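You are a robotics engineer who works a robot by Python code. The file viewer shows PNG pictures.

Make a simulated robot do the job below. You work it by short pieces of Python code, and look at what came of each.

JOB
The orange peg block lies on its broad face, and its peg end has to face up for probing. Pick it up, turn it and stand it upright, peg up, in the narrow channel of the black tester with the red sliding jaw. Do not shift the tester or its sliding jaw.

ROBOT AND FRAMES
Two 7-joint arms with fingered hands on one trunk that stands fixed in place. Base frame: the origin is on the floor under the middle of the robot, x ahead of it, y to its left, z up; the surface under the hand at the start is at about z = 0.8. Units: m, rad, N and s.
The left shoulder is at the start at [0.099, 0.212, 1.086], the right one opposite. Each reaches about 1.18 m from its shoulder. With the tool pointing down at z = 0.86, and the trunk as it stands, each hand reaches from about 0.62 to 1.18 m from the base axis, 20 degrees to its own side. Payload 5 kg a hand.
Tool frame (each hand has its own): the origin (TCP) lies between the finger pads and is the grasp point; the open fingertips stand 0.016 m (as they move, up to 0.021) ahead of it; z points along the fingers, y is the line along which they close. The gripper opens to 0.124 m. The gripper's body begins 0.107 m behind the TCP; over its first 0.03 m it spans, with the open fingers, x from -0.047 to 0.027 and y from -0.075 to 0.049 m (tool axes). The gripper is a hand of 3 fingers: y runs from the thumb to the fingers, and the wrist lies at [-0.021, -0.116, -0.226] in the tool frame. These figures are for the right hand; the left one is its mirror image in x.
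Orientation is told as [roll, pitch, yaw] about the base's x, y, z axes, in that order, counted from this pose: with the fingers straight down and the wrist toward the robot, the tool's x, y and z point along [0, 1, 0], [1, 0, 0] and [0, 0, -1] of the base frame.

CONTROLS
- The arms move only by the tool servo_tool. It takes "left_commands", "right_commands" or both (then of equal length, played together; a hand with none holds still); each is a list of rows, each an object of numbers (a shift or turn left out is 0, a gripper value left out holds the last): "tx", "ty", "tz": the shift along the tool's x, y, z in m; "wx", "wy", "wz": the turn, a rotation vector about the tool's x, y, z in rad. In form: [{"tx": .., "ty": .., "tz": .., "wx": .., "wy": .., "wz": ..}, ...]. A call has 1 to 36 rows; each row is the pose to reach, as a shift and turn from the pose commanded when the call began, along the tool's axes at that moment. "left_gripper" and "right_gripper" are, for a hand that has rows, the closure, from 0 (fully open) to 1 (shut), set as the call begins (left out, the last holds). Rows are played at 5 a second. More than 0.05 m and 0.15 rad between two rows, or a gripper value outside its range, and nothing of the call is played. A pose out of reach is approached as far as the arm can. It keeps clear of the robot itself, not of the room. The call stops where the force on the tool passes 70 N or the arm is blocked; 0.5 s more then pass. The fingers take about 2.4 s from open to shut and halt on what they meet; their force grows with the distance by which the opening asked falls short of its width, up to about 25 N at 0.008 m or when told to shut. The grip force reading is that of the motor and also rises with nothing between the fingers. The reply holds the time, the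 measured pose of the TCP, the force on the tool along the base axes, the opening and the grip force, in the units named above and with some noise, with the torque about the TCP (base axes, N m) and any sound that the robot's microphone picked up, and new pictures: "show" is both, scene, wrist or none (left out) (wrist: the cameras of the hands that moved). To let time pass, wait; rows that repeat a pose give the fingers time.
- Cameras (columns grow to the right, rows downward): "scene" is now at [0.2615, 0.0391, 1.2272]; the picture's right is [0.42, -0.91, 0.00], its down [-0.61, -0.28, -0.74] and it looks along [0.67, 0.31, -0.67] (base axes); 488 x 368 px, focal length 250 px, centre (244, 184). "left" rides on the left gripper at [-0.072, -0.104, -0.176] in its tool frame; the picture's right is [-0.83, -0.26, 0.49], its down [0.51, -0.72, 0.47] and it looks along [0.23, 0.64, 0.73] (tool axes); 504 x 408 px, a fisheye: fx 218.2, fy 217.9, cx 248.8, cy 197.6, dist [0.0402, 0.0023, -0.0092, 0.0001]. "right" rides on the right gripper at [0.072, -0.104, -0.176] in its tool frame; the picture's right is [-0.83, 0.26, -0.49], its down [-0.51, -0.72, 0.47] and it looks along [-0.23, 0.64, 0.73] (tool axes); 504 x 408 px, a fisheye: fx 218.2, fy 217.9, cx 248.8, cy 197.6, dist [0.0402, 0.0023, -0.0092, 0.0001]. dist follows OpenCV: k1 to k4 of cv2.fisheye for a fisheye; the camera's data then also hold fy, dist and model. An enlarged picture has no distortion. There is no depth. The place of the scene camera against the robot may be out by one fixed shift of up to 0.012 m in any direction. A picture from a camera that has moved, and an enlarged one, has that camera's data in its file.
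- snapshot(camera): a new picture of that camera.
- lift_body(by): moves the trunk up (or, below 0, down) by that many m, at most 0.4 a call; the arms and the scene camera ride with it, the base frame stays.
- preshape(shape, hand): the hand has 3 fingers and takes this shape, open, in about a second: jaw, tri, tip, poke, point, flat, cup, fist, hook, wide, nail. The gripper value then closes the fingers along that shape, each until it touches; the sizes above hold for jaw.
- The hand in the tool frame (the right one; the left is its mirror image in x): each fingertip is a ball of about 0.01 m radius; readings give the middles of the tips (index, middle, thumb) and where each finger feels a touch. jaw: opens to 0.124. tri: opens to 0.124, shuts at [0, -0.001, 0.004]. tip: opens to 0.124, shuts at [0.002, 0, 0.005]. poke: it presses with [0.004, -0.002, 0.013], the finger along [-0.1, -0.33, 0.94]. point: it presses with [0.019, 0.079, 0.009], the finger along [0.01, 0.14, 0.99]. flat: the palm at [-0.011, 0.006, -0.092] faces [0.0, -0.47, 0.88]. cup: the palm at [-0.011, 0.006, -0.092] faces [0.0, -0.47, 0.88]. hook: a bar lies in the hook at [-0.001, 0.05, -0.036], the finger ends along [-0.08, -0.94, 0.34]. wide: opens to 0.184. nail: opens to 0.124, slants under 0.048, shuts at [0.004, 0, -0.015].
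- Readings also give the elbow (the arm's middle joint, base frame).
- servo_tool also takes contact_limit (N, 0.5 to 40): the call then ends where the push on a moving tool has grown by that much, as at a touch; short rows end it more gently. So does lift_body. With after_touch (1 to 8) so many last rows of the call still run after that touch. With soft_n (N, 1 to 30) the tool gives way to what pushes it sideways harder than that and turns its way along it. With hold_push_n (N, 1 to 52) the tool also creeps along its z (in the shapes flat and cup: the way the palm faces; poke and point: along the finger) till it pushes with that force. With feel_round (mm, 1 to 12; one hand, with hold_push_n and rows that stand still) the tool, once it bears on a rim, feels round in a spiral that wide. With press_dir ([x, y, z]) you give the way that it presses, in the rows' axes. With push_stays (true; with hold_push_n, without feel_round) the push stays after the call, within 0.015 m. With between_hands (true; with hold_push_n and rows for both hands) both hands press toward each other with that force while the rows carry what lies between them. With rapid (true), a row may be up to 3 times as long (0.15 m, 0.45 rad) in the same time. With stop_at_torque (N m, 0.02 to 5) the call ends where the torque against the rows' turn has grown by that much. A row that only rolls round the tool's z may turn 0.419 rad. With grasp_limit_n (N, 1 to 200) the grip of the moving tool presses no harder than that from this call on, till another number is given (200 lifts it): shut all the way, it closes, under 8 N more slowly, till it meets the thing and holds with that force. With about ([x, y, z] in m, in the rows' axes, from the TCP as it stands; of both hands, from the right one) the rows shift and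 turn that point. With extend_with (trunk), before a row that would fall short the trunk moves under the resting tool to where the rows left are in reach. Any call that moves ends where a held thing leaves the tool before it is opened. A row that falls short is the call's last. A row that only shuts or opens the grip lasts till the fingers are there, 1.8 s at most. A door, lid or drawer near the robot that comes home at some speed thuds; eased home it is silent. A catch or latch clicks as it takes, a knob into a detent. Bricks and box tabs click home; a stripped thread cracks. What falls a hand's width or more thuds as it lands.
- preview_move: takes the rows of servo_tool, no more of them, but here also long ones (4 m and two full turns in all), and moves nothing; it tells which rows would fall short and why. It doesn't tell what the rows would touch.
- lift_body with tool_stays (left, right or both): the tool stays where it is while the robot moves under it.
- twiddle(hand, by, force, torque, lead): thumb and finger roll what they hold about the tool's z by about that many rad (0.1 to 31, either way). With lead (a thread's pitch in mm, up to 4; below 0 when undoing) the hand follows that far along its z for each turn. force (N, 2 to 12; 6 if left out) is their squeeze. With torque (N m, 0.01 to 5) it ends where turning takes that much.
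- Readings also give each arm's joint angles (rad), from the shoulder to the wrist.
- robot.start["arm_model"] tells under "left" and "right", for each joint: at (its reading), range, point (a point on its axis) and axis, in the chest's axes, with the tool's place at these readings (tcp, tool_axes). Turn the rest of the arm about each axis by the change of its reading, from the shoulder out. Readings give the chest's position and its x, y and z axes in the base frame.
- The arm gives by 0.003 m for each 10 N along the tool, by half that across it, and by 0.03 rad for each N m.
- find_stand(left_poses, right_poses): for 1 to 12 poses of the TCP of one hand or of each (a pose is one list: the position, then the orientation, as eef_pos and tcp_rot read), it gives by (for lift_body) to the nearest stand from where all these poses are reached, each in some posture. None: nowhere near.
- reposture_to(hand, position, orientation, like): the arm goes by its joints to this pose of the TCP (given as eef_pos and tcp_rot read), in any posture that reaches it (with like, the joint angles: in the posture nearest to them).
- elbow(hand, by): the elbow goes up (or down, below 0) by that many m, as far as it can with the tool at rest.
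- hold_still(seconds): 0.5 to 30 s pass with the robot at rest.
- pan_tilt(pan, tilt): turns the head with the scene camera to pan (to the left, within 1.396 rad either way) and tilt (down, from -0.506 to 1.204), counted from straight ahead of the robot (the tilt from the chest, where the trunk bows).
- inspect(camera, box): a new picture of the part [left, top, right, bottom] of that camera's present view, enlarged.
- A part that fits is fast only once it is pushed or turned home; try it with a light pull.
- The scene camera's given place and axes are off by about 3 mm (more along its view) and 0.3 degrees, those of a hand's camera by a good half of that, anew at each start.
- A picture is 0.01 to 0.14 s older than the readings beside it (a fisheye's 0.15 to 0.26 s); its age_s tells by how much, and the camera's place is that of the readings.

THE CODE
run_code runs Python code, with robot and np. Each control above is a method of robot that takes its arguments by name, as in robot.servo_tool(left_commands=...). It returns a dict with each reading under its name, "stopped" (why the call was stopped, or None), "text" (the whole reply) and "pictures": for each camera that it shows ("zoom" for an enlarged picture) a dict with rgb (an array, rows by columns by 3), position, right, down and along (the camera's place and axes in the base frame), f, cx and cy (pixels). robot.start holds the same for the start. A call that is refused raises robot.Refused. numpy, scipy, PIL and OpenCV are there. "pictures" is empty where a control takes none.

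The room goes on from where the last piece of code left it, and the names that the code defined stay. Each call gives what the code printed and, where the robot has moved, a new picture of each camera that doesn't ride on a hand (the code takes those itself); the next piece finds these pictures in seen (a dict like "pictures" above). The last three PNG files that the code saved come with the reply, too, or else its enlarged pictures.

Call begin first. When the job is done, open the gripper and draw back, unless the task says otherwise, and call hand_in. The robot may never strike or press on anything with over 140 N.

Request:
begin()

```text
The code runs in /workdir/runs/start0.
time_s: 0.0
left_eef_pos: [0.6507, 0.535, 1.0535]
left_tcp_rot: [0.0, 0.0, 0.0]
left_ft_force: [-0.4, 0.4, 0.8]
left_ft_torque: [0.0, 0.0, 0.0]
left_width: 0.1235
left_grasp_force: 0.1
left_shape: jaw
left_fingertips: [[-0.0087, 0.0706, 0.0037], [0.0161, 0.0712, 0.005], [-0.0004, -0.0723, 0.0017]]
left_joint angles: [1.29, 1.264, -0.012, 1.916, 1.281, -1.674, 0.333]
left_elbow: [0.2175, 0.6686, 0.9962]
right_eef_pos: [0.7594, -0.125, 1.037]
right_tcp_rot: [-0.002, 0.001, -0.001]
right_ft_force: [1.1, 0.2, -0.2]
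right_ft_torque: [0.0, 0.0, 0.01]
right_width: 0.1235
right_grasp_force: 0.1
right_shape: jaw
right_fingertips: [[0.0088, 0.071, 0.0046], [-0.0152, 0.0717, 0.004], [0.0005, -0.0721, 0.0021]]
right_joint angles: [2.08, 0.717, -1.016, 1.95, -2.093, 1.756, -2.121]
right_elbow: [0.4803, -0.5017, 1.0591]
trunk travel left (down, up): [-0.275, 0.288]
chest position: [0.0827, -0.0006, 1.0981]
chest axes: [[0.8074, 0.0002, -0.59], [-0.0002, 1.0, 0.0], [0.59, 0.0001, 0.8074]]
head pan, tilt: [0.436, 0.738]
at 0 s; pictures: scene
```

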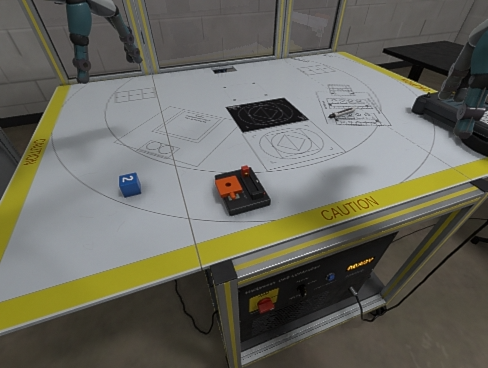

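```python
import numpy as np, cv2
from PIL import Image
print(robot.start.keys())
print({k:v for k,v in robot.start['pictures']['scene'].items() if k!='rgb'})
r=robot.inspect(camera='scene', box=[200,150,290,225])
print(r['text'])
Image.fromarray(r['pictures']['zoom']['rgb']).save('z1.png')
for c in ['left','right']:
    r=robot.snapshot(camera=c)
    Image.fromarray(r['pictures'][c]['rgb']).save(c+'.png')
    print({k:v for k,v in r['pictures'][c].items() if k!='rgb'})
print(robot.start['arm_model'])
```

```text
dict_keys(['stopped', 'text', 'time_s', 'left_eef_pos', 'left_tcp_rot', 'left_ft_force', 'left_ft_torque', 'left_width', 'left_grasp_force', 'left_shape', 'left_fingertips', 'left_joint angles', 'left_elbow', 'right_eef_pos', 'right_tcp_rot', 'right_ft_force', 'right_ft_torque', 'right_width', 'right_grasp_force', 'right_shape', 'right_fingertips', 'right_joint angles', 'right_elbow', 'trunk travel left (down, up)', 'chest position', 'chest axes', 'head pan, tilt', 'pictures', 'arm_model'])
{'position': array([0.2615, 0.0391, 1.2272]), 'right': array([ 0.4232, -0.906 ,  0.    ]), 'down': array([-0.6095, -0.2847, -0.7399]), 'along': array([ 0.6704,  0.3132, -0.6727]), 'f': 249.8, 'cx': 244.0, 'cy': 184.0, 'age_s': 0.106}
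4.91 times; it has an f, cx and cy of its own
{'position': array([0.5474, 0.4611, 1.23  ]), 'right': array([-0.2633, -0.8306, -0.4906]), 'down': array([-0.7208,  0.5074, -0.4722]), 'along': array([ 0.6412,  0.2293, -0.7323]), 'f': 218.2, 'cx': 248.8, 'cy': 197.6, 'fy': 217.9, 'dist': array([ 0.0402,  0.0023, -0.0092,  0.0001]), 'model': 'fisheye', 'age_s': 0.202}
{'position': array([ 0.6554, -0.0515,  1.2138]), 'right': array([ 0.2599, -0.8304,  0.4927]), 'down': array([-0.7206, -0.5065, -0.4735]), 'along': array([ 0.6427, -0.232 , -0.7301]), 'f': 218.2, 'cx': 248.8, 'cy': 197.6, 'fy': 217.9, 'dist': array([ 0.0402,  0.0023, -0.0092,  0.0001]), 'model': 'fisheye', 'age_s': 0.178}
{'left': {'at': [1.2898, 1.26414, -0.01204, 1.91585, 1.28177, -1.67447, 0.33406], 'range': [[-1.15192, 2.96706], [-0.40143, 2.56563], [-2.56563, 2.56563], [0.03491, 2.51327], [-2.86234, 2.86234], [-2.00713, 2.00713], [-3.00197, 3.00197]], 'point': [[0.02, 0.1279, 0.0], [0.02, 0.2117, 0.0], [0.0616, 0.3486, -0.012], [0.1691, 0.6677, -0.0057], [0.2069, 0.6538, 0.1345], [0.2589, 0.556, 0.4136], [0.3116, 0.556, 0.3976]], 'axis': [[0.0, -1.0, 0.0], [0.2773, 0.0, 0.9608], [-0.29, -0.9534, 0.0837], [0.9125, -0.3018, -0.276], [-0.1733, 0.3259, -0.9294], [-0.0949, -0.9448, -0.3136], [-0.9571, 0.0, 0.2899]], 'slides': [False, False, False, False, False, False, False], 'tcp': [0.4855, 0.5346, 0.2998], 'tool_axes': [[-0.0001, 1.0, -0.0003], [0.8075, 0.0003, 0.5899], [0.5899, -0.0002, -0.8075]]}, 'right': {'at': [2.08008, 0.7175, -1.01613, 1.94901, -2.0923, 1.75632, -2.12058], 'range': [[-1.15192, 2.96706], [-0.40143, 2.56563], [-2.56563, 2.56563], [0.03491, 2.51327], [-2.86234, 2.86234], [-2.00713, 2.00713], [-3.00197, 3.00197]], 'point': [[0.02, -0.128, 0.0], [0.02, -0.2117, 0.0], [0.1144, -0.3061, 0.0527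], [0.343, -0.5033, 0.202], [0.3641, -0.3983, 0.301], [0.3556, -0.1466, 0.4646], [0.4083, -0.1466, 0.4487]], 'axis': [[0.0, -1.0, 0.0], [0.4876, 0.0, -0.8731], [0.6579, -0.6575, 0.3674], [-0.7168, -0.3968, 0.5734], [-0.0281, 0.8381, 0.5448], [-0.2471, 0.5223, -0.8162], [0.9571, 0.0002, -0.2897]], 'slides': [False, False, False, False, False, False, False], 'tcp': [0.5822, -0.1252, 0.3509], 'tool_axes': [[-0.0002, 1.0, -0.0001], [0.8073, 0.0002, 0.5901], [0.5901, 0.0001, -0.8073]]}}
at 0 s; pictures: z1.png, left.png, right.png
```

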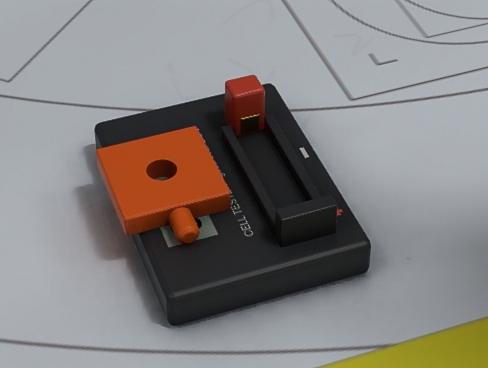

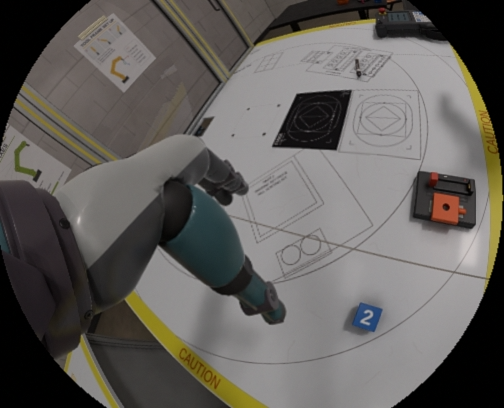

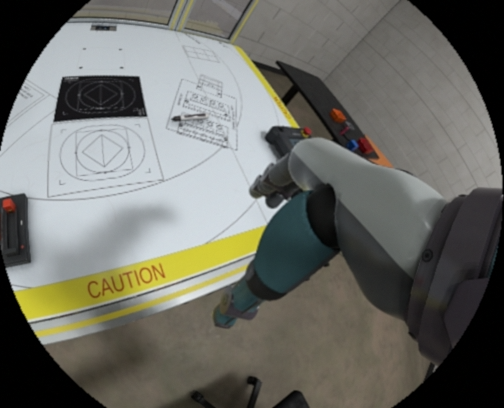

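```python
from scipy.spatial.transform import Rotation as Rot
def ray(p,u,v):
    if p.get('model')=='fisheye':
        K=np.array([[p['f'],0,p['cx']],[0,p['fy'],p['cy']],[0,0,1]])
        x,y=cv2.fisheye.undistortPoints(np.array([[[u,v]]],float),K,np.array(p['dist'],float))[0,0]
    else:
        x=(u-p['cx'])/p['f']; y=(v-p['cy'])/p.get('fy',p['f'])
    d=np.array(p['along'])+x*np.array(p['right'])+y*np.array(p['down'])
    return np.array(p['position']),d/np.linalg.norm(d)
def onz(p,u,v,z):
    o,d=ray(p,u,v); return o+d*(z-o[2])/d[2]
def proj(p,X):
    X=np.atleast_2d(X)-np.array(p['position'])
    c=np.stack([X@p['right'],X@p['down'],X@p['along']],1)
    if p.get('model')=='fisheye':
        r=np.hypot(c[:,0],c[:,1]); th=np.arctan2(r,c[:,2]); k=p['dist']
        td=th*(1+k[0]*th**2+k[1]*th**4+k[2]*th**6+k[3]*th**8)
        return np.stack([p['cx']+p['f']*td*c[:,0]/r,p['cy']+p['fy']*td*c[:,1]/r],1)
    return np.stack([p['cx']+p['f']*c[:,0]/c[:,2],p['cy']+p.get('fy',p['f'])*c[:,1]/c[:,2]],1)
def tri(*obs):
    A=np.zeros((3,3));b=np.zeros(3);rs=[]
    for p,u,v in obs:
        o,d=ray(p,u,v);M=np.eye(3)-np.outer(d,d);A+=M;b+=M@o;rs.append((o,M))
    X=np.linalg.solve(A,b)
    return X,[float(np.linalg.norm(M@(X-o))) for o,M in rs]
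def save(p,name,s=1):
    im=Image.fromarray(p['rgb'])
    if s!=1: im=im.resize((int(im.width*s),int(im.height*s)),Image.BICUBIC)
    im.save(name)
def meta(p): return {k:v for k,v in p.items() if k!='rgb'}
np.set_printoptions(precision=4,suppress=True)
S0=robot.inspect(camera='scene', box=[205,158,285,218])['pictures']['zoom']
L0=robot.inspect(camera='left', box=[400,160,490,235])['pictures']['zoom']
save(S0,'S0.png',2);save(L0,'L0.png',2)
print(meta(S0),meta(L0), S0['rgb'].shape, L0['rgb'].shape)
```

```text
{'position': array([0.2615, 0.0391, 1.2272]), 'right': array([ 0.4232, -0.906 ,  0.    ]), 'down': array([-0.6095, -0.2847, -0.7399]), 'along': array([ 0.6704,  0.3132, -0.6727]), 'f': 1523.9, 'cx': 237.9, 'cy': 159.6, 'age_s': 0.106} {'position': array([0.5474, 0.4611, 1.23  ]), 'right': array([-0.2633, -0.8306, -0.4906]), 'down': array([-0.7208,  0.5074, -0.4722]), 'along': array([ 0.6412,  0.2293, -0.7323]), 'f': 484.4, 'cx': -392.5, 'cy': 252.2, 'age_s': 0.202} (368, 488, 3) (504, 504, 3)
at 0 s; pictures: S0.png, L0.png
```

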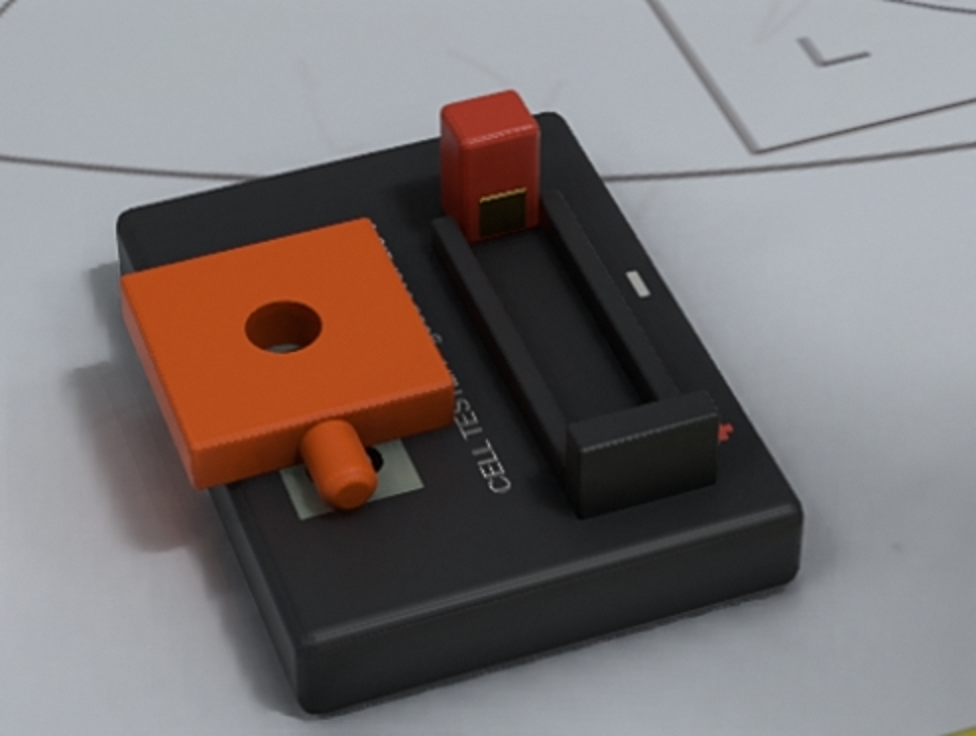

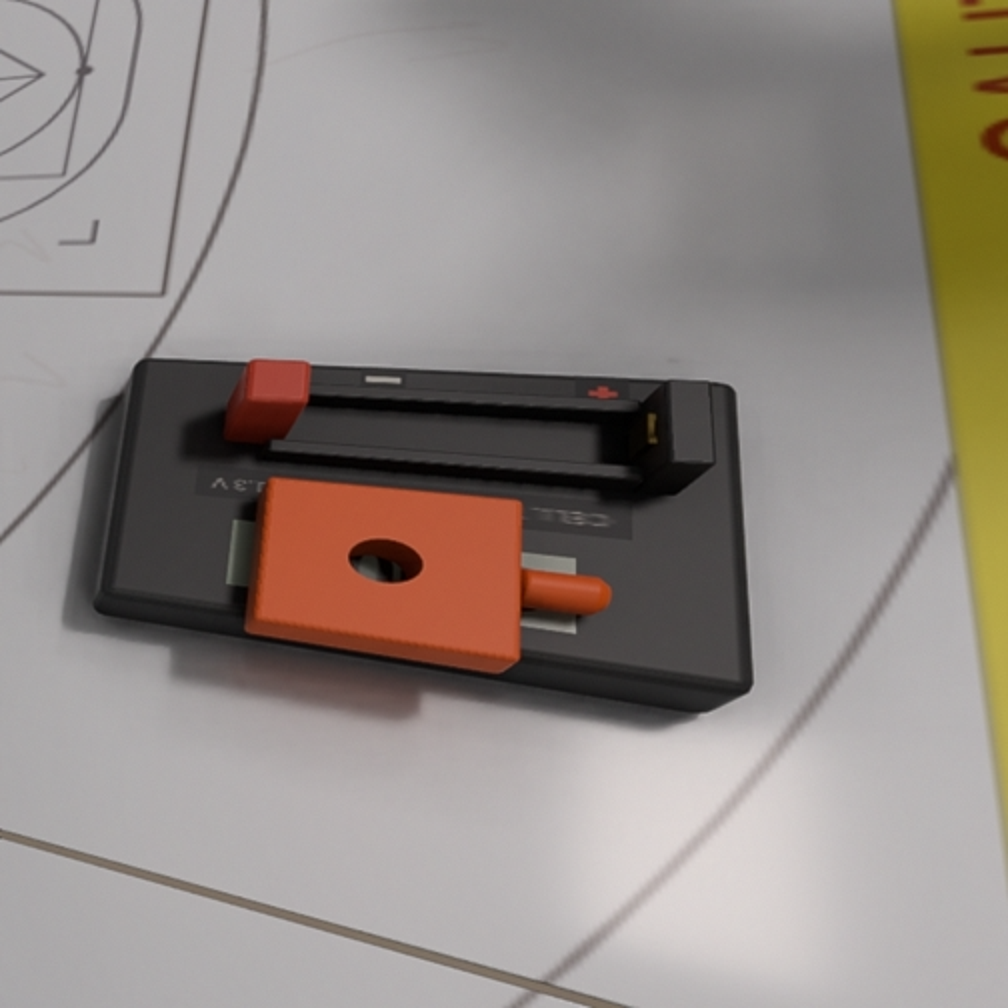

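```python
pts={'b_fl':((122,277),(246,630)),'b_fr':((368,218),(268,478)),'b_nr':((452,380),(521,500)),'b_nl':((193,451),(520,657)),
'hole':((284,326),(386,561)),'pegtip':((351,495),(610,595)),
't_fl':((120,214),(97,600)),'t_fr':((555,113),(138,361)),'t_nr':((802,510),(736,386)),'t_nl':((303,643),(752,688)),'t_nl_bot':((305,713),(705,712)),
'wall_nl':((580,448),(714,462)),'wall_nr':((718,413),(710,382)),'wall_fl':((567,425),(673,461)),
'railL_far':((433,219),(271,449)),'red_top':((490,115),(278,381)),'minus':((638,284),(383,380)),'plus':((725,432),(603,393))}
for k,(a,b) in pts.items():
    X,e=tri((S0,a[0]/2,a[1]/2),(L0,b[0]/2,b[1]/2)); print(k,X,np.round(e,4))
```

```text
b_fl [0.6276 0.2859 0.8406] [0.0012 0.0012]
b_fr [0.6627 0.2492 0.843 ] [0.0006 0.0006]
b_nr [0.6271 0.2142 0.8443] [0.0007 0.0007]
b_nl [0.5921 0.2485 0.8433] [0.001 0.001]
hole [0.6271 0.2489 0.8441] [0.0005 0.0005]
pegtip [0.5978 0.2198 0.8393] [0.0011 0.0011]
t_fl [0.6566 0.304  0.8278] [0.001 0.001]
t_fr [0.7229 0.236  0.8302] [0.0005 0.0005]
t_nr [0.6343 0.1481 0.8319] [0.0002 0.0002]
t_nl [0.5684 0.2148 0.8318] [0.0008 0.0008]
t_nl_bot [0.5683 0.2151 0.8132] [0.0007 0.0007]
wall_nl [0.6153 0.1835 0.8504] [0.0008 0.0008]
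wall_nr [0.6336 0.1649 0.8502] [0.0005 0.0005]
wall_fl [0.6196 0.1881 0.8501] [0.0006 0.0006]
railL_far [0.6715 0.2395 0.8395] [0.0005 0.0005]
red_top [0.6831 0.2327 0.8593] [0.0004 0.0004]
minus [0.6778 0.1983 0.8328] [0.0005 0.0005]
plus [0.647  0.1679 0.8323] [0.0004 0.0004]
at 0 s; pictures: none, as the robot has not moved
```

```python
from scipy.spatial.transform import Slerp
R0=np.array([[0,1,0],[1,0,0],[0,0,-1.]]).T
def rpy2R(rpy): return Rot.from_euler('xyz',rpy).as_matrix()@R0
def R2rpy(R): return Rot.from_matrix(R@R0.T).as_euler('xyz')
ST=dict(robot.start)
def upd(r):
    for k,v in r.items():
        if k not in('pictures','text'): ST[k]=v
    return r
def pose(h='left'): return np.array(ST[h+'_eef_pos']),rpy2R(ST[h+'_tcp_rot'])
def rows_to(p,R,h='left',step=0.02,astep=0.08,n=None,hold=0,start=None):
    p0,Ra=start if start is not None else pose(h)
    d=Ra.T@(np.array(p)-p0); w=Rot.from_matrix(Ra.T@R).as_rotvec()
    if n is None: n=int(max(1,np.ceil(np.linalg.norm(d)/step),np.ceil(np.linalg.norm(w)/astep)))
    rows=[dict(zip(['tx','ty','tz','wx','wy','wz'],map(float,np.r_[d,w]*(i+1)/n))) for i in range(n)]
    return rows+[rows[-1]]*hold
def rep(h='left'):
    print('t',ST['time_s'],'stop',ST.get('stopped'),'pos',ST[h+'_eef_pos'],'rot',ST[h+'_tcp_rot'],'F',ST[h+'_ft_force'],'T',ST[h+'_ft_torque'],'w',ST[h+'_width'],'gf',ST[h+'_grasp_force'])
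def go(p,R,h='left',step=0.02,astep=0.08,hold=0,grip=None,quiet=False,**kw):
    rows=rows_to(p,R,h,step,astep,hold=hold)
    assert len(rows)<=36,len(rows)
    a={h+'_commands':rows}
    if grip is not None:a[h+'_gripper']=grip
    r=upd(robot.servo_tool(**a,**kw))
    if not quiet: rep(h)
    return r
def prev(p,R,h='left'):
    r=robot.preview_move(**{h+'_commands':rows_to(p,R,h,0.04,0.14)}); print(r['text']); return r
for s in ['tip','tri','nail','jaw']:
    r=upd(robot.preshape(shape=s,hand='left')); print(s,r['left_fingertips'],r['left_width'])
    if s in('tip','nail'):
        save(robot.snapshot(camera='left')['pictures']['left'],s+'.png',1.5)
print(r['text'])
Rg=rpy2R([0,0,-np.pi/4])
prev([0.64,0.26,0.97],Rg)
for uv in [(20,328),(205,268),(330,232),(480,180),(130,195)]: print(uv,onz(robot.start['pictures']['scene'],*uv,0.811))
```

```text
tip [[-0.0008, 0.0674, 0.0038], [0.0127, -0.0046, -0.0508], [-0.0004, -0.0723, 0.0017]] 0.1192
tri [[-0.0121, 0.0711, 0.0043], [0.0121, 0.0644, 0.0052], [-0.0004, -0.0723, 0.0017]] 0.1181
nail [[-0.0015, 0.0699, 0.0037], [0.0134, -0.0036, -0.0508], [0.0004, -0.073, 0.0017]] 0.1171
jaw [[-0.0082, 0.0699, 0.0034], [0.0157, 0.0676, 0.0046], [-0.0002, -0.0717, 0.0018]] 0.1208
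time_s: 4.1
left_eef_pos: [0.6509, 0.5349, 1.0534]
left_tcp_rot: [0.0, 0.0, 0.0]
left_ft_force: [-0.4, -0.2, 0.1]
left_ft_torque: [0.0, 0.02, 0.02]
left_width: 0.1208
left_grasp_force: 0.1
left_shape: jaw
left_fingertips: [[-0.0082, 0.0699, 0.0034], [0.0157, 0.0676, 0.0046], [-0.0002, -0.0717, 0.0018]]
left_joint angles: [1.29, 1.264, -0.012, 1.916, 1.281, -1.674, 0.333]
left_elbow: [0.2175, 0.6686, 0.9962]
right_eef_pos: [0.7594, -0.1251, 1.037]
right_tcp_rot: [-0.002, 0.001, -0.001]
right_ft_force: [-0.2, -0.3, -0.2]
right_ft_torque: [-0.01, 0.0, 0.0]
right_width: 0.1241
right_grasp_force: 0.1
right_shape: jaw
right_fingertips: [[0.0088, 0.071, 0.0046], [-0.0152, 0.0717, 0.004], [0.0005, -0.0721, 0.0021]]
right_joint angles: [2.08, 0.717, -1.016, 1.95, -2.093, 1.756, -2.121]
right_elbow: [0.4803, -0.5017, 1.0591]
trunk travel left (down, up): [-0.275, 0.288]
chest position: [0.0827, -0.0006, 1.0981]
chest axes: [[0.8074, 0.0, -0.5901], [0.0, 1.0, 0.0], [0.5901, 0.0, 0.8074]]
head pan, tilt: [0.436, 0.738]
every row is in reach
left fingertips at the last pose, as now bent (base frame): [[0.685, 0.205, 0.966], [0.7, 0.223, 0.965], [0.59, 0.311, 0.968]]
(20, 328) [0.2386 0.4032 0.811 ]
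(205, 268) [0.4419 0.2012 0.811 ]
(330, 232) [0.6185 0.0118 0.811 ]
(480, 180) [ 0.9417 -0.2998  0.811 ]
(130, 195) [0.5273 0.4605 0.811 ]
at 4 s; pictures: scene, tip.png, nail.png
```

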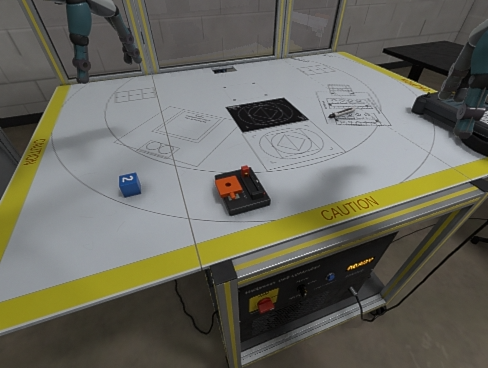

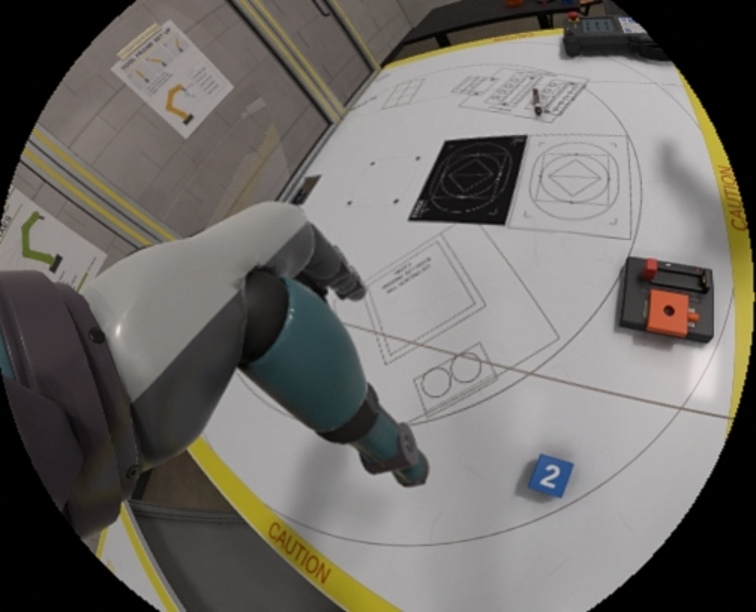

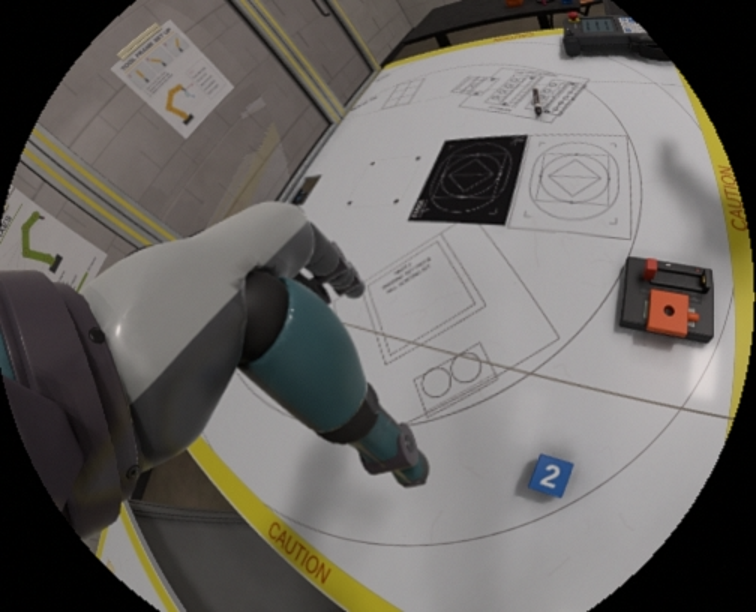

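```python
prev([0.775,0.185,0.93],Rg)
go([0.74,0.25,1.0],Rg)
go([0.775,0.185,0.93],Rg,hold=2)
A=robot.snapshot(camera='left')['pictures']['left']; save(A,'A.png',1.5)
print(meta(A))
def zoom(cam,X,half):
    P=robot.snapshot(camera=cam)['pictures'][cam]
    c=proj(P,np.array(X))[0]
    H,W=P['rgb'].shape[:2]
    hx=half; hy=half*0.754 if cam=='scene' else half
    box=[int(max(0,c[0]-hx)),int(max(0,c[1]-hy)),int(min(W,c[0]+hx)),int(min(H,c[1]+hy))]
    return robot.inspect(camera=cam,box=box)['pictures']['zoom']
A1=zoom('left',[0.645,0.222,0.835],62); save(A1,'A1.png',2); print(meta(A1))
print(ST['left_joint angles'],ST['left_elbow'])
```

```text
every row is in reach
left fingertips at the last pose, as now bent (base frame): [[0.82, 0.13, 0.926], [0.835, 0.148, 0.925], [0.725, 0.236, 0.928]]
t 8.0 stop None pos [0.7409, 0.2501, 1.0003] rot [0.003, -0.002, -0.788] F [-0.1, 0.6, -0.6] T [-0.02, 0.03, -0.01] w 0.1229 gf 0.0
t 9.8 stop None pos [0.7759, 0.1843, 0.9305] rot [-0.001, 0.002, -0.782] F [-0.5, -0.1, 0.2] T [0.01, -0.04, 0.02] w 0.1229 gf 0.1
{'position': array([0.652 , 0.2049, 1.107 ]), 'right': array([-0.7722, -0.4045, -0.4899]), 'down': array([-0.1558,  0.8681, -0.4713]), 'along': array([ 0.6159, -0.2877, -0.7333]), 'f': 218.2, 'cx': 248.8, 'cy': 197.6, 'fy': 217.9, 'dist': array([ 0.0402,  0.0023, -0.0092,  0.0001]), 'model': 'fisheye', 'age_s': 0.196}
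{'position': array([0.652 , 0.2049, 1.107 ]), 'right': array([-0.7722, -0.4045, -0.4899]), 'down': array([-0.1558,  0.8681, -0.4713]), 'along': array([ 0.6159, -0.2877, -0.7333]), 'f': 270.5, 'cx': -76.2, 'cy': -76.2, 'age_s': 0.196}
[1.585, 0.679, -0.517, 1.831, 1.194, -1.606, -0.021] [0.4299, 0.502, 0.887]
at 10 s; pictures: scene, A.png, A1.png
```

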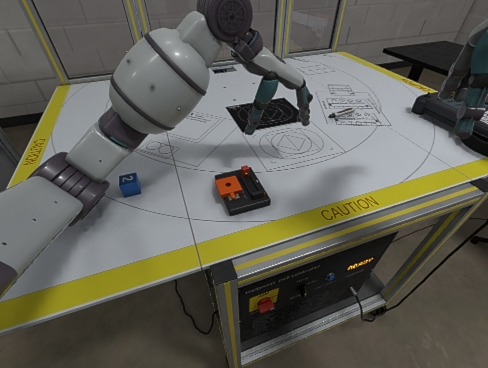

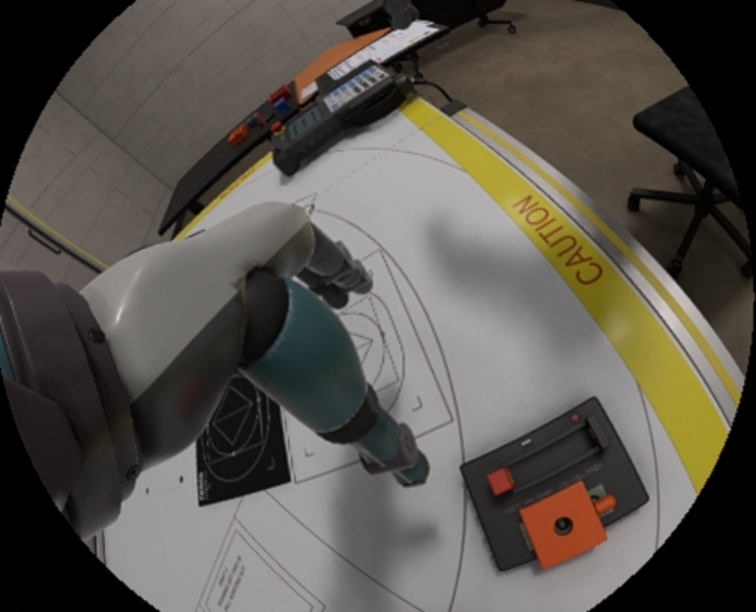

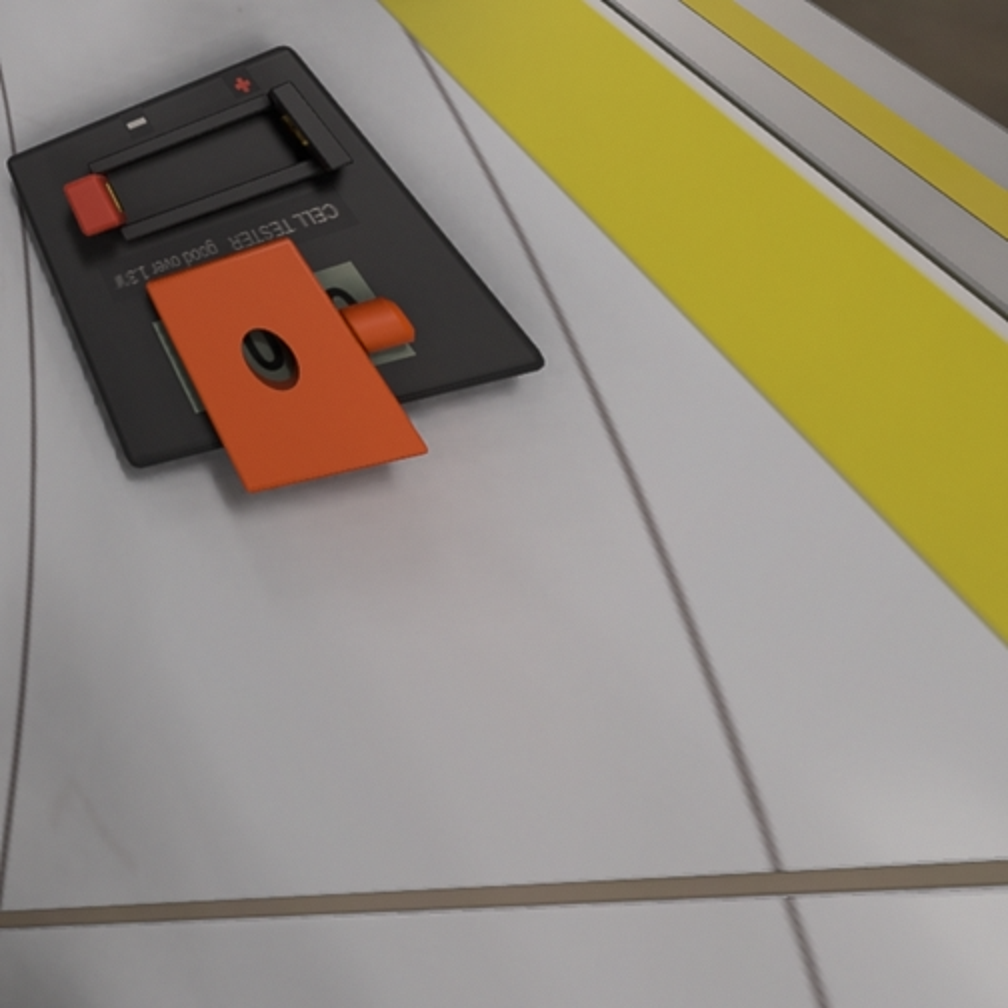

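```python
r=upd(robot.elbow(hand='left',by=0.15)); rep(); print(ST['left_joint angles'],ST['left_elbow'])
A2=zoom('left',[0.655,0.205,0.835],30)
A3=zoom('left',[0.627,0.249,0.84],30)
print(meta(A2),meta(A3))
U=np.array([1,1,0])/2**.5; V=np.array([-1,1,0])/2**.5; Z=np.array([0,0,1.])
O=np.array([0.65,0.21,0.0])
def rect(p,z,name,ur=(-0.07,0.07),vr=(-0.04,0.08),res=0.00014,gamma=0.6,grid=True):
    us=np.arange(ur[0],ur[1],res)+res/2; vs=np.arange(vr[1],vr[0],-res)-res/2
    uu,vv=np.meshgrid(us,vs)
    X=O+uu.reshape(-1,1)*U+vv.reshape(-1,1)*V+z*Z
    px=(proj(p,X)-0.5).reshape(*uu.shape,2).astype(np.float32)
    im=cv2.remap(p['rgb'],px[...,0],px[...,1],cv2.INTER_CUBIC)
    im=(255*(im/255.)**gamma).astype(np.uint8)
    if grid:
        for a in np.arange(np.ceil(ur[0]*100)/100,ur[1],0.01):
            x=int((a-ur[0])/res); cv2.line(im,(x,0),(x,12),(0,255,0),1); cv2.putText(im,'%d'%round(a*1000),(x+2,24),0,0.45,(0,255,0),1)
        for a in np.arange(np.ceil(vr[0]*100)/100,vr[1],0.01):
            y=int((vr[1]-a)/res); cv2.line(im,(0,y),(12,y),(0,255,0),1); cv2.putText(im,'%d'%round(a*1000),(14,y+4),0,0.45,(0,255,0),1)
    Image.fromarray(im).save(name); return im
rect(A2,0.839,'A2r.png',ur=(-0.05,0.06),vr=(-0.04,0.02),res=0.0001)
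rect(A3,0.843,'A3r.png',ur=(-0.05,0.05),vr=(0.0,0.08),res=0.0001)
```

```text
t 11.7 stop None pos [0.7759, 0.1848, 0.9305] rot [-0.001, 0.003, -0.782] F [-0.1, -0.6, -0.3] T [0.01, -0.01, 0.05] w 0.1229 gf 0.1
[2.005, 0.944, -1.164, 1.831, 1.475, -1.197, 0.079] [0.4021, 0.5777, 1.0431]
{'position': array([0.6517, 0.2068, 1.1077]), 'right': array([-0.7724, -0.404 , -0.4902]), 'down': array([-0.1571,  0.8692, -0.4688]), 'along': array([ 0.6155, -0.285 , -0.7348]), 'f': 1034.6, 'cx': -454.0, 'cy': -420.6, 'age_s': 0.185} {'position': array([0.6517, 0.2068, 1.1077]), 'right': array([-0.7724, -0.404 , -0.4902]), 'down': array([-0.1571,  0.8692, -0.4688]), 'along': array([ 0.6155, -0.285 , -0.7348]), 'f': 685.7, 'cx': -337.0, 'cy': -473.7, 'age_s': 0.185}
at 12 s; pictures: scene, A2r.png, A3r.png
```

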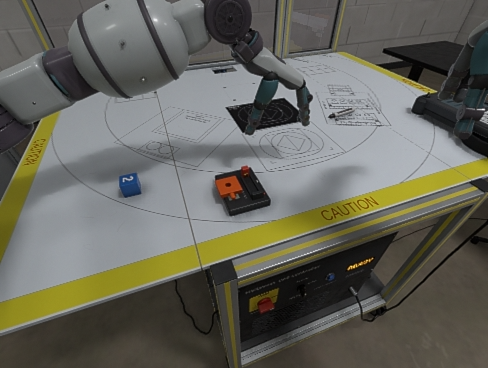

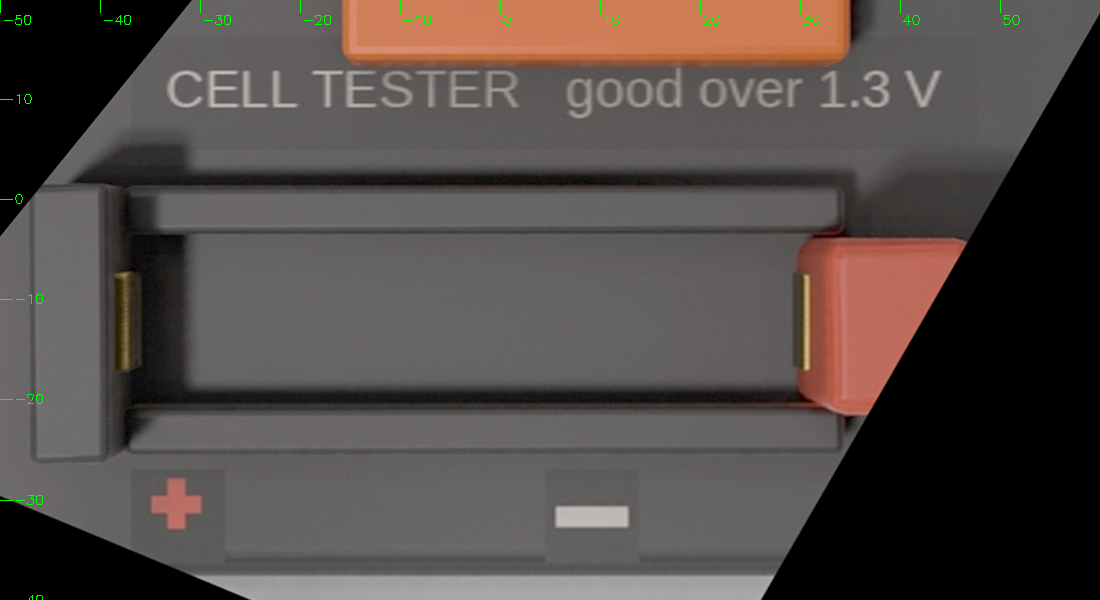

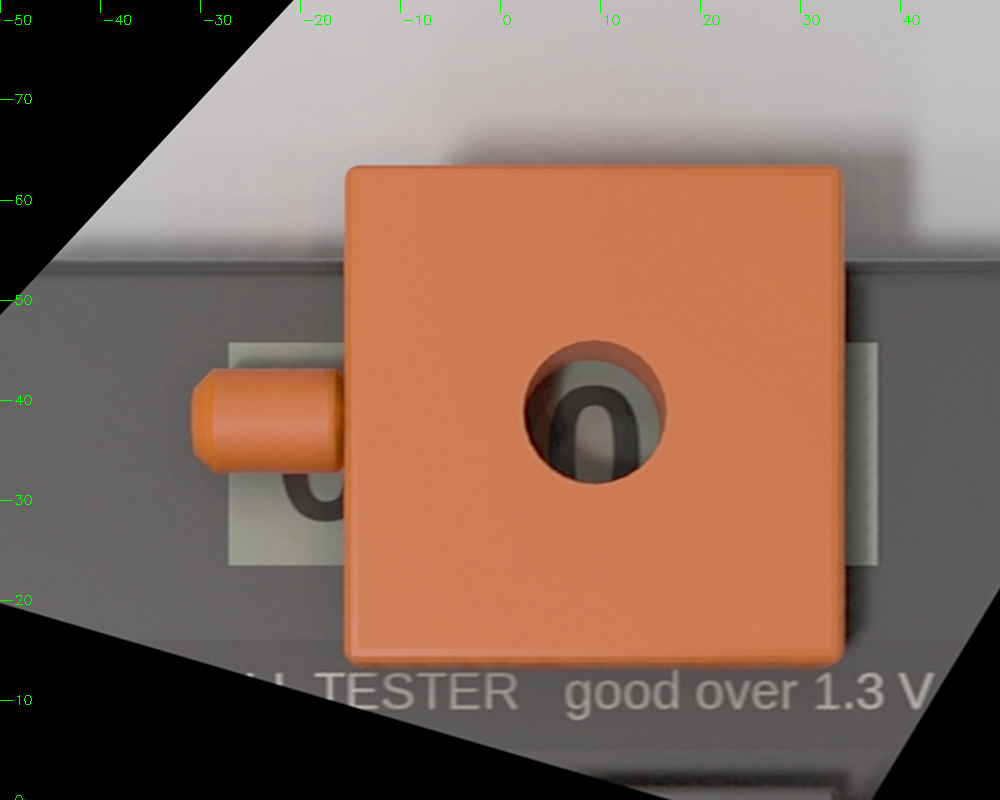

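```python
def W(u,v,z): return O+U*u/1000+V*v/1000+Z*z
def uvz(X): X=np.array(X); return np.array([(X-O)@U*1000,(X-O)@V*1000,X[...,2]]).T
def viarect(p,u,v,z): q=proj(p,W(u,v,z))[0]; return (p,q[0],q[1])
for k,a,b in [('hole',viarect(A3,9.5,38.8,0.843),(386,561)),('b_fl',viarect(A3,34,63.1,0.843),(246,630)),('b_nl',viarect(A3,-15.2,63.1,0.843),(520,657)),
 ('b_nr',viarect(A3,-15.2,14.2,0.843),(521,500)),('minus',viarect(A2,9.2,-31.7,0.839),(383,380)),('plus',viarect(A2,-32.4,-30.4,0.839),(603,393)),
 ('wall_nl',viarect(A2,-46.7,1.2,0.839),(714,462)),('lcd_nl',viarect(A3,-27.2,45.7,0.843),(576,633)),('lcd_fl',viarect(A3,37.8,45.7,0.843),(227,584))]:
    X,e=tri(a,(L0,b[0]/2,b[1]/2)); print(k,X,uvz(X),np.round(e,4))
def Rfrom(y,z):
    y=np.array(y,float);z=np.array(z,float);return np.stack([np.cross(y,z),y,z],1)
def R1(th): th=np.radians(th); return Rfrom(U,-Z*np.cos(th)-V*np.sin(th))
def R2(ph): ph=np.radians(ph); return Rfrom(-V,-Z*np.cos(ph)+U*np.sin(ph))
def P6(p,R): return [float(x) for x in np.r_[p,R2rpy(R)]]
for ph in (25,35,45):
    r=robot.find_stand(left_poses=[P6(W(9,58,0.83),R1(35)),P6(W(-64,38,0.83),R2(ph)),P6(W(-64,38,0.93),R2(ph)),P6(W(-5,-12,0.865),R1(90-ph)),P6(W(-5,-12,0.93),R1(90-ph))])
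    print(ph,r['text'])
rect(A1,0.826,'A1r.png',ur=(-0.08,0.08),vr=(-0.05,0.08),res=0.00016)
```

```text
hole [0.6288 0.2449 0.8375] [ 9.7503 39.668   0.8375] [0. 0.]
b_fl [0.6285 0.2822 0.8303] [35.8336 66.216   0.8303] [0.0002 0.0002]
b_nl [0.5936 0.2446 0.8377] [-15.4074  64.4005   0.8377] [0.0001 0.0001]
b_nr [0.6289 0.2094 0.8378] [-15.3506  14.5062   0.8378] [0.0001 0.0001]
minus [0.6803 0.1935 0.8264] [  9.7963 -33.069    0.8264] [0.0001 0.0001]
plus [0.6485 0.1638 0.8272] [-33.7058 -31.5962   0.8272] [0.0001 0.0001]
wall_nl [0.6169 0.1784 0.8445] [-45.7123   1.0938   0.8445] [0.0001 0.0001]
lcd_nl [0.5951 0.2242 0.826 ] [-28.7865  48.8291   0.826 ] [0.0001 0.0001]
lcd_fl [0.644  0.2731 0.8257] [40.4115 48.8844  0.8257] [0.0001 0.0001]
25 by: 0.1
35 by: 0.2
45 by: 0.2
at 12 s; pictures: scene, A1r.png
```

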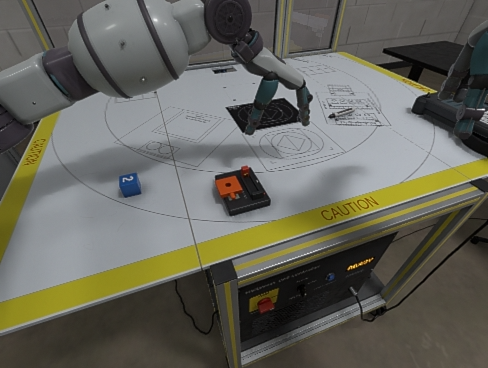

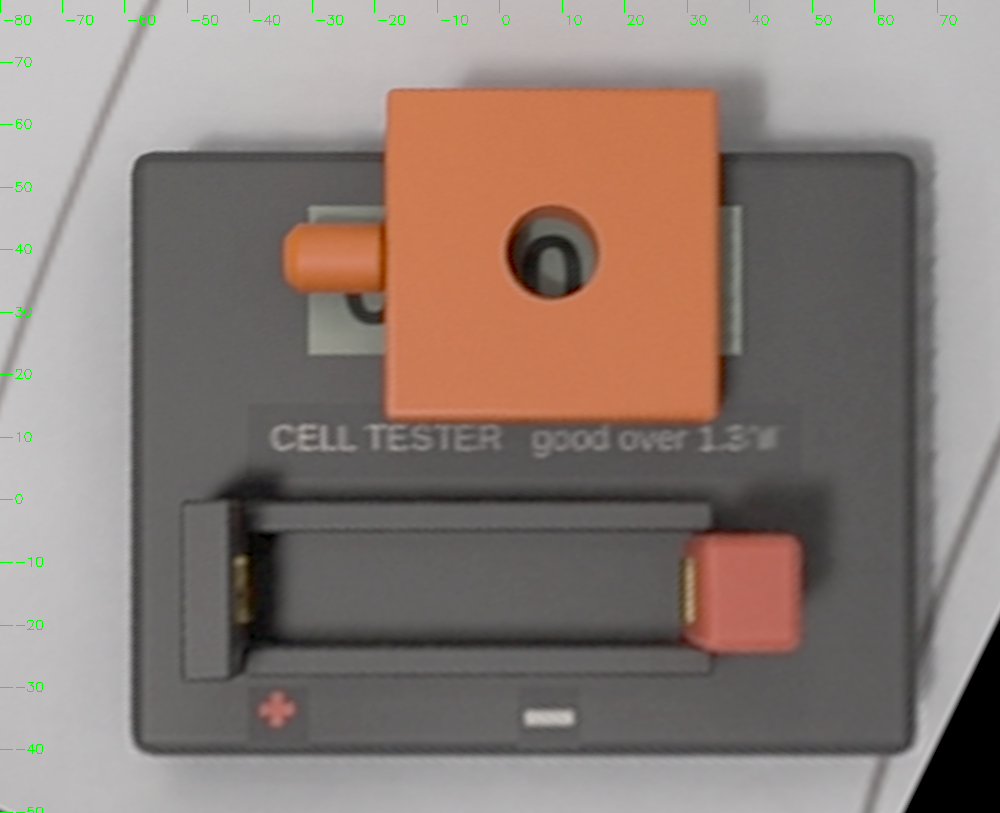

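```python
r=upd(robot.lift_body(by=0.18)); rep(); rep('right'); print(ST['chest position'],ST['chest axes'],ST['left_elbow'])
r=upd(robot.preshape(shape='tip',hand='left'))
prev(W(9,75,0.95),R1(35))
```

```text
t 14.4 stop None pos [0.7763, 0.1846, 1.108] rot [-0.009, 0.002, -0.783] F [-0.4, -0.7, -0.8] T [-0.01, 0.04, -0.02] w 0.1229 gf 0.0
t 14.4 stop None pos [0.7615, -0.1255, 1.2157] rot [-0.002, 0.003, 0.0] F [0.7, 0.6, 0.7] T [0.0, 0.02, 0.01] w 0.1241 gf 0.1
[0.0511, -0.0001, 1.2699] [[0.9041, 0.0, -0.4274], [0.0, 1.0, -0.0001], [0.4274, 0.0001, 0.9041]] [0.4018, 0.5311, 1.1332]
every row is in reach
left fingertips at the last pose, as now bent (base frame): [[0.656, 0.318, 0.949], [0.572, 0.296, 0.986], [0.553, 0.218, 0.949]]
at 15 s; pictures: scene
```

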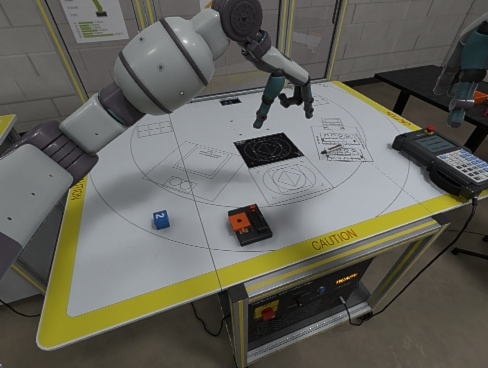

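```python
def arm(h='left'): print('q',ST[h+'_joint angles'],'elbow',ST[h+'_elbow'])
def tips(h='left'):
    p,R=pose(h); T=p+np.array(ST[h+'_fingertips'])@R.T
    return T
go(W(9,75,0.95),R1(35),hold=2,grip=0.35); arm()
print(ST['left_fingertips']); print(uvz(tips()))
B=robot.snapshot(camera='left')['pictures']['left']; save(B,'B.png',1.5)
```

```text
t 22.2 stop None pos [0.6037, 0.2685, 0.9507] rot [-0.612, -0.001, 0.788] F [-0.1, -0.6, -0.6] T [0.0, -0.05, -0.02] w 0.081 gf 0.1
q [0.632, 1.087, -0.419, 2.44, 0.354, -1.388, 1.937] elbow [0.1438, 0.6311, 1.0371]
[[0.0003, 0.0497, 0.0053], [0.0131, -0.0038, -0.0563], [0.0002, -0.0513, 0.0034]]
[[ 58.3383  71.4348   0.9462]
 [  4.6761 117.1617   0.9893]
 [-42.6655  72.1817   0.9478]]
at 22 s; pictures: scene, B.png
```

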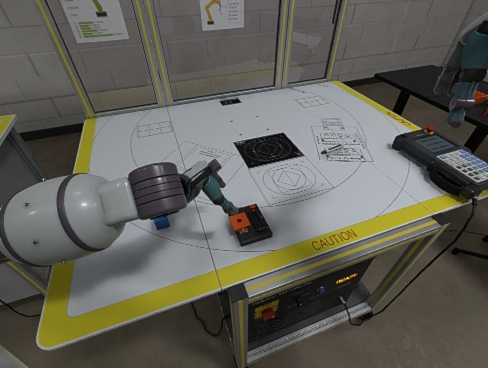

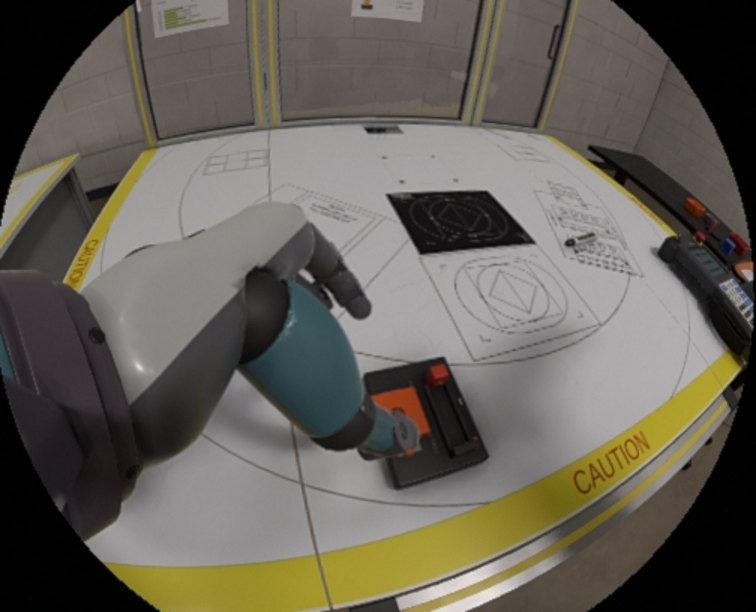

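```python
def obs_pose(target,az,dist,el,off=22,tilt=40):
    az=np.radians(az);el=np.radians(el);t=np.radians(tilt)
    cam=np.array(target)-dist*np.array([np.cos(az)*np.cos(el),np.sin(az)*np.cos(el),-np.sin(el)])
    a=az-np.radians(off); h=np.array([np.cos(a),np.sin(a),0])
    R=Rfrom(h*np.cos(t)+Z*np.sin(t), h*np.sin(t)-Z*np.cos(t))
    return cam-R@np.array([0.072,-0.104,-0.176]),R
p,R=obs_pose(W(0,35,0.83),45,0.33,23)
print(p,uvz(p),R2rpy(R))
prev(p,R,'right')
```

```text
[0.6161 0.029  0.891 ] [-151.9779 -103.9811    0.891 ] [ 0.     -0.6981  0.4014]
right hand would fall short: row 7, 8, 9, 10 (row 7: joint 5 at its end (1 is at the shoulder); short by 0.028 m and 0.052 rad; another posture of the arm reaches the last pose; with extend_with the robot looks for a place from which the rows are in reach)
right fingertips at the last pose, as now bent (base frame): [[0.665, 0.06, 0.935], [0.676, 0.038, 0.934], [0.566, 0.009, 0.844]]
at 22 s; pictures: scene
```

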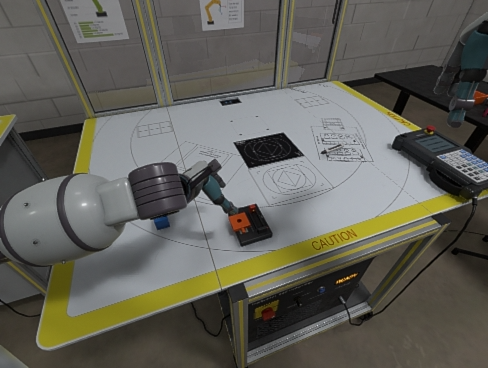

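```python
from scipy.optimize import least_squares
AM=robot.start['arm_model']
def fk(h,q,full=False):
    m=AM[h]; T=np.eye(4); P=[]
    for i in range(7):
        a=np.array(m['axis'][i]);a=a/np.linalg.norm(a); c=np.array(m['point'][i])
        P.append(T[:3,:3]@c+T[:3,3])
        Ri=Rot.from_rotvec(a*(q[i]-m['at'][i])).as_matrix(); Ti=np.eye(4);Ti[:3,:3]=Ri;Ti[:3,3]=c-Ri@c
        T=T@Ti
    C=np.array(ST['chest axes']).T; c0=np.array(ST['chest position'])
    p=c0+C@(T[:3,:3]@np.array(m['tcp'])+T[:3,3]); R=C@T[:3,:3]@np.array(m['tool_axes']).T
    if full: return p,R,c0+np.array(P)@C.T
    return p,R
print(fk('left',ST['left_joint angles'])[0],pose('left')[0])
def ik(h,p,R,q0,w=0.01):
    rg=np.array(AM[h]['range']); mid=rg.mean(1); half=(rg[:,1]-rg[:,0])/2
    def f(q):
        pp,RR=fk(h,q); return np.r_[(pp-p)*5,Rot.from_matrix(RR@R.T).as_rotvec(),w*((q-mid)/half)**3]
    s=least_squares(f,np.clip(q0,rg[:,0]+.01,rg[:,1]-.01),bounds=(rg[:,0],rg[:,1])); return s.x,np.linalg.norm(s.fun[:6])
rs=np.random.RandomState(0); rg=np.array(AM['right']['range'])
for i in range(12):
    q,e=ik('right',p,R,rs.uniform(rg[:,0],rg[:,1])*0.8)
    if e<0.005: print(np.round(q,2),fk('right',q,True)[2][3])
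```

```text
[0.603  0.2702 0.952 ] [0.6037 0.2685 0.9507]
[ 0.63  0.52 -0.77  2.26 -0.28 -0.87  0.78] [ 0.1728 -0.429   0.8478]
[ 0.63  0.52 -0.77  2.26 -0.28 -0.87  0.78] [ 0.1728 -0.429   0.8478]
[ 0.63  0.52 -0.77  2.26 -0.28 -0.87  0.78] [ 0.1728 -0.429   0.8478]
[ 0.63  0.52 -0.77  2.26 -0.28 -0.87  0.78] [ 0.1728 -0.429   0.8478]
[ 0.63  0.52 -0.77  2.26 -0.28 -0.87  0.78] [ 0.1728 -0.429   0.8478]
[ 0.63  0.52 -0.77  2.26 -0.28 -0.87  0.78] [ 0.1728 -0.429   0.8478]
[ 0.63  0.52 -0.77  2.26 -0.28 -0.87  0.78] [ 0.1728 -0.429   0.8478]
at 22 s; pictures: none, as the robot has not moved
```

```python
p1=np.array([0.72,-0.15,1.12])
q1,e=ik('right',p1,R,[0.63,0.52,-0.77,2.26,-0.28,-0.87,0.78]); print(q1,e)
r=upd(robot.reposture_to(hand='right',position=list(map(float,p1)),orientation=list(map(float,R2rpy(R))),like=list(map(float,q1)))); rep('right'); arm('right')
prev(p,R,'right')
```

```text
[ 1.2282  1.0384 -0.7669  2.2773  0.4231 -0.8318  0.8932] 5.469172497338908e-05
t 27.4 stop None pos [0.7196, -0.15, 1.1204] rot [-0.002, -0.703, 0.402] F [-0.6, 0.6, -0.4] T [0.0, 0.01, -0.03] w 0.1242 gf 0.1
q [1.527, 1.138, -1.129, 2.278, 0.318, -0.766, 1.134] elbow [0.2751, -0.6315, 1.1691]
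every row is in reach
right fingertips at the last pose, as now bent (base frame): [[0.664, 0.059, 0.933], [0.675, 0.037, 0.933], [0.565, 0.008, 0.843]]
at 27 s; pictures: scene
```

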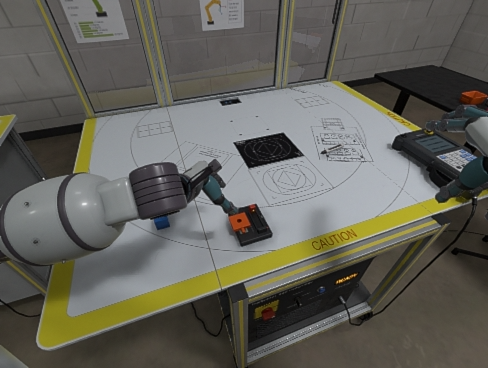

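```python
go(p,R,'right',grip=0.85,hold=3); arm('right')
upd(robot.hold_still(seconds=1))
C=robot.snapshot(camera='right')['pictures']['right']; save(C,'C.png',1.5)
C1=zoom('right',W(0,20,0.835),48); save(C1,'C1.png',2); print(meta(C1))
```

```text
t 31.3 stop None pos [0.6128, 0.03, 0.8922] rot [0.007, -0.694, 0.396] F [-1.0, -0.4, 0.5] T [-0.02, -0.05, -0.01] w 0.0199 gf 0.1
q [1.087, 0.745, -1.297, 2.269, -0.414, -1.035, 1.309] elbow [0.3024, -0.5109, 0.9693]
{'position': array([0.4082, 0.0214, 0.9606]), 'right': array([ 0.2194, -0.8116,  0.5415]), 'down': array([-0.0375, -0.5617, -0.8265]), 'along': array([ 0.9749,  0.161 , -0.1537]), 'f': 755.0, 'cx': 803.3, 'cy': 314.7, 'age_s': 0.168}
at 32 s; pictures: scene, C.png, C1.png
```

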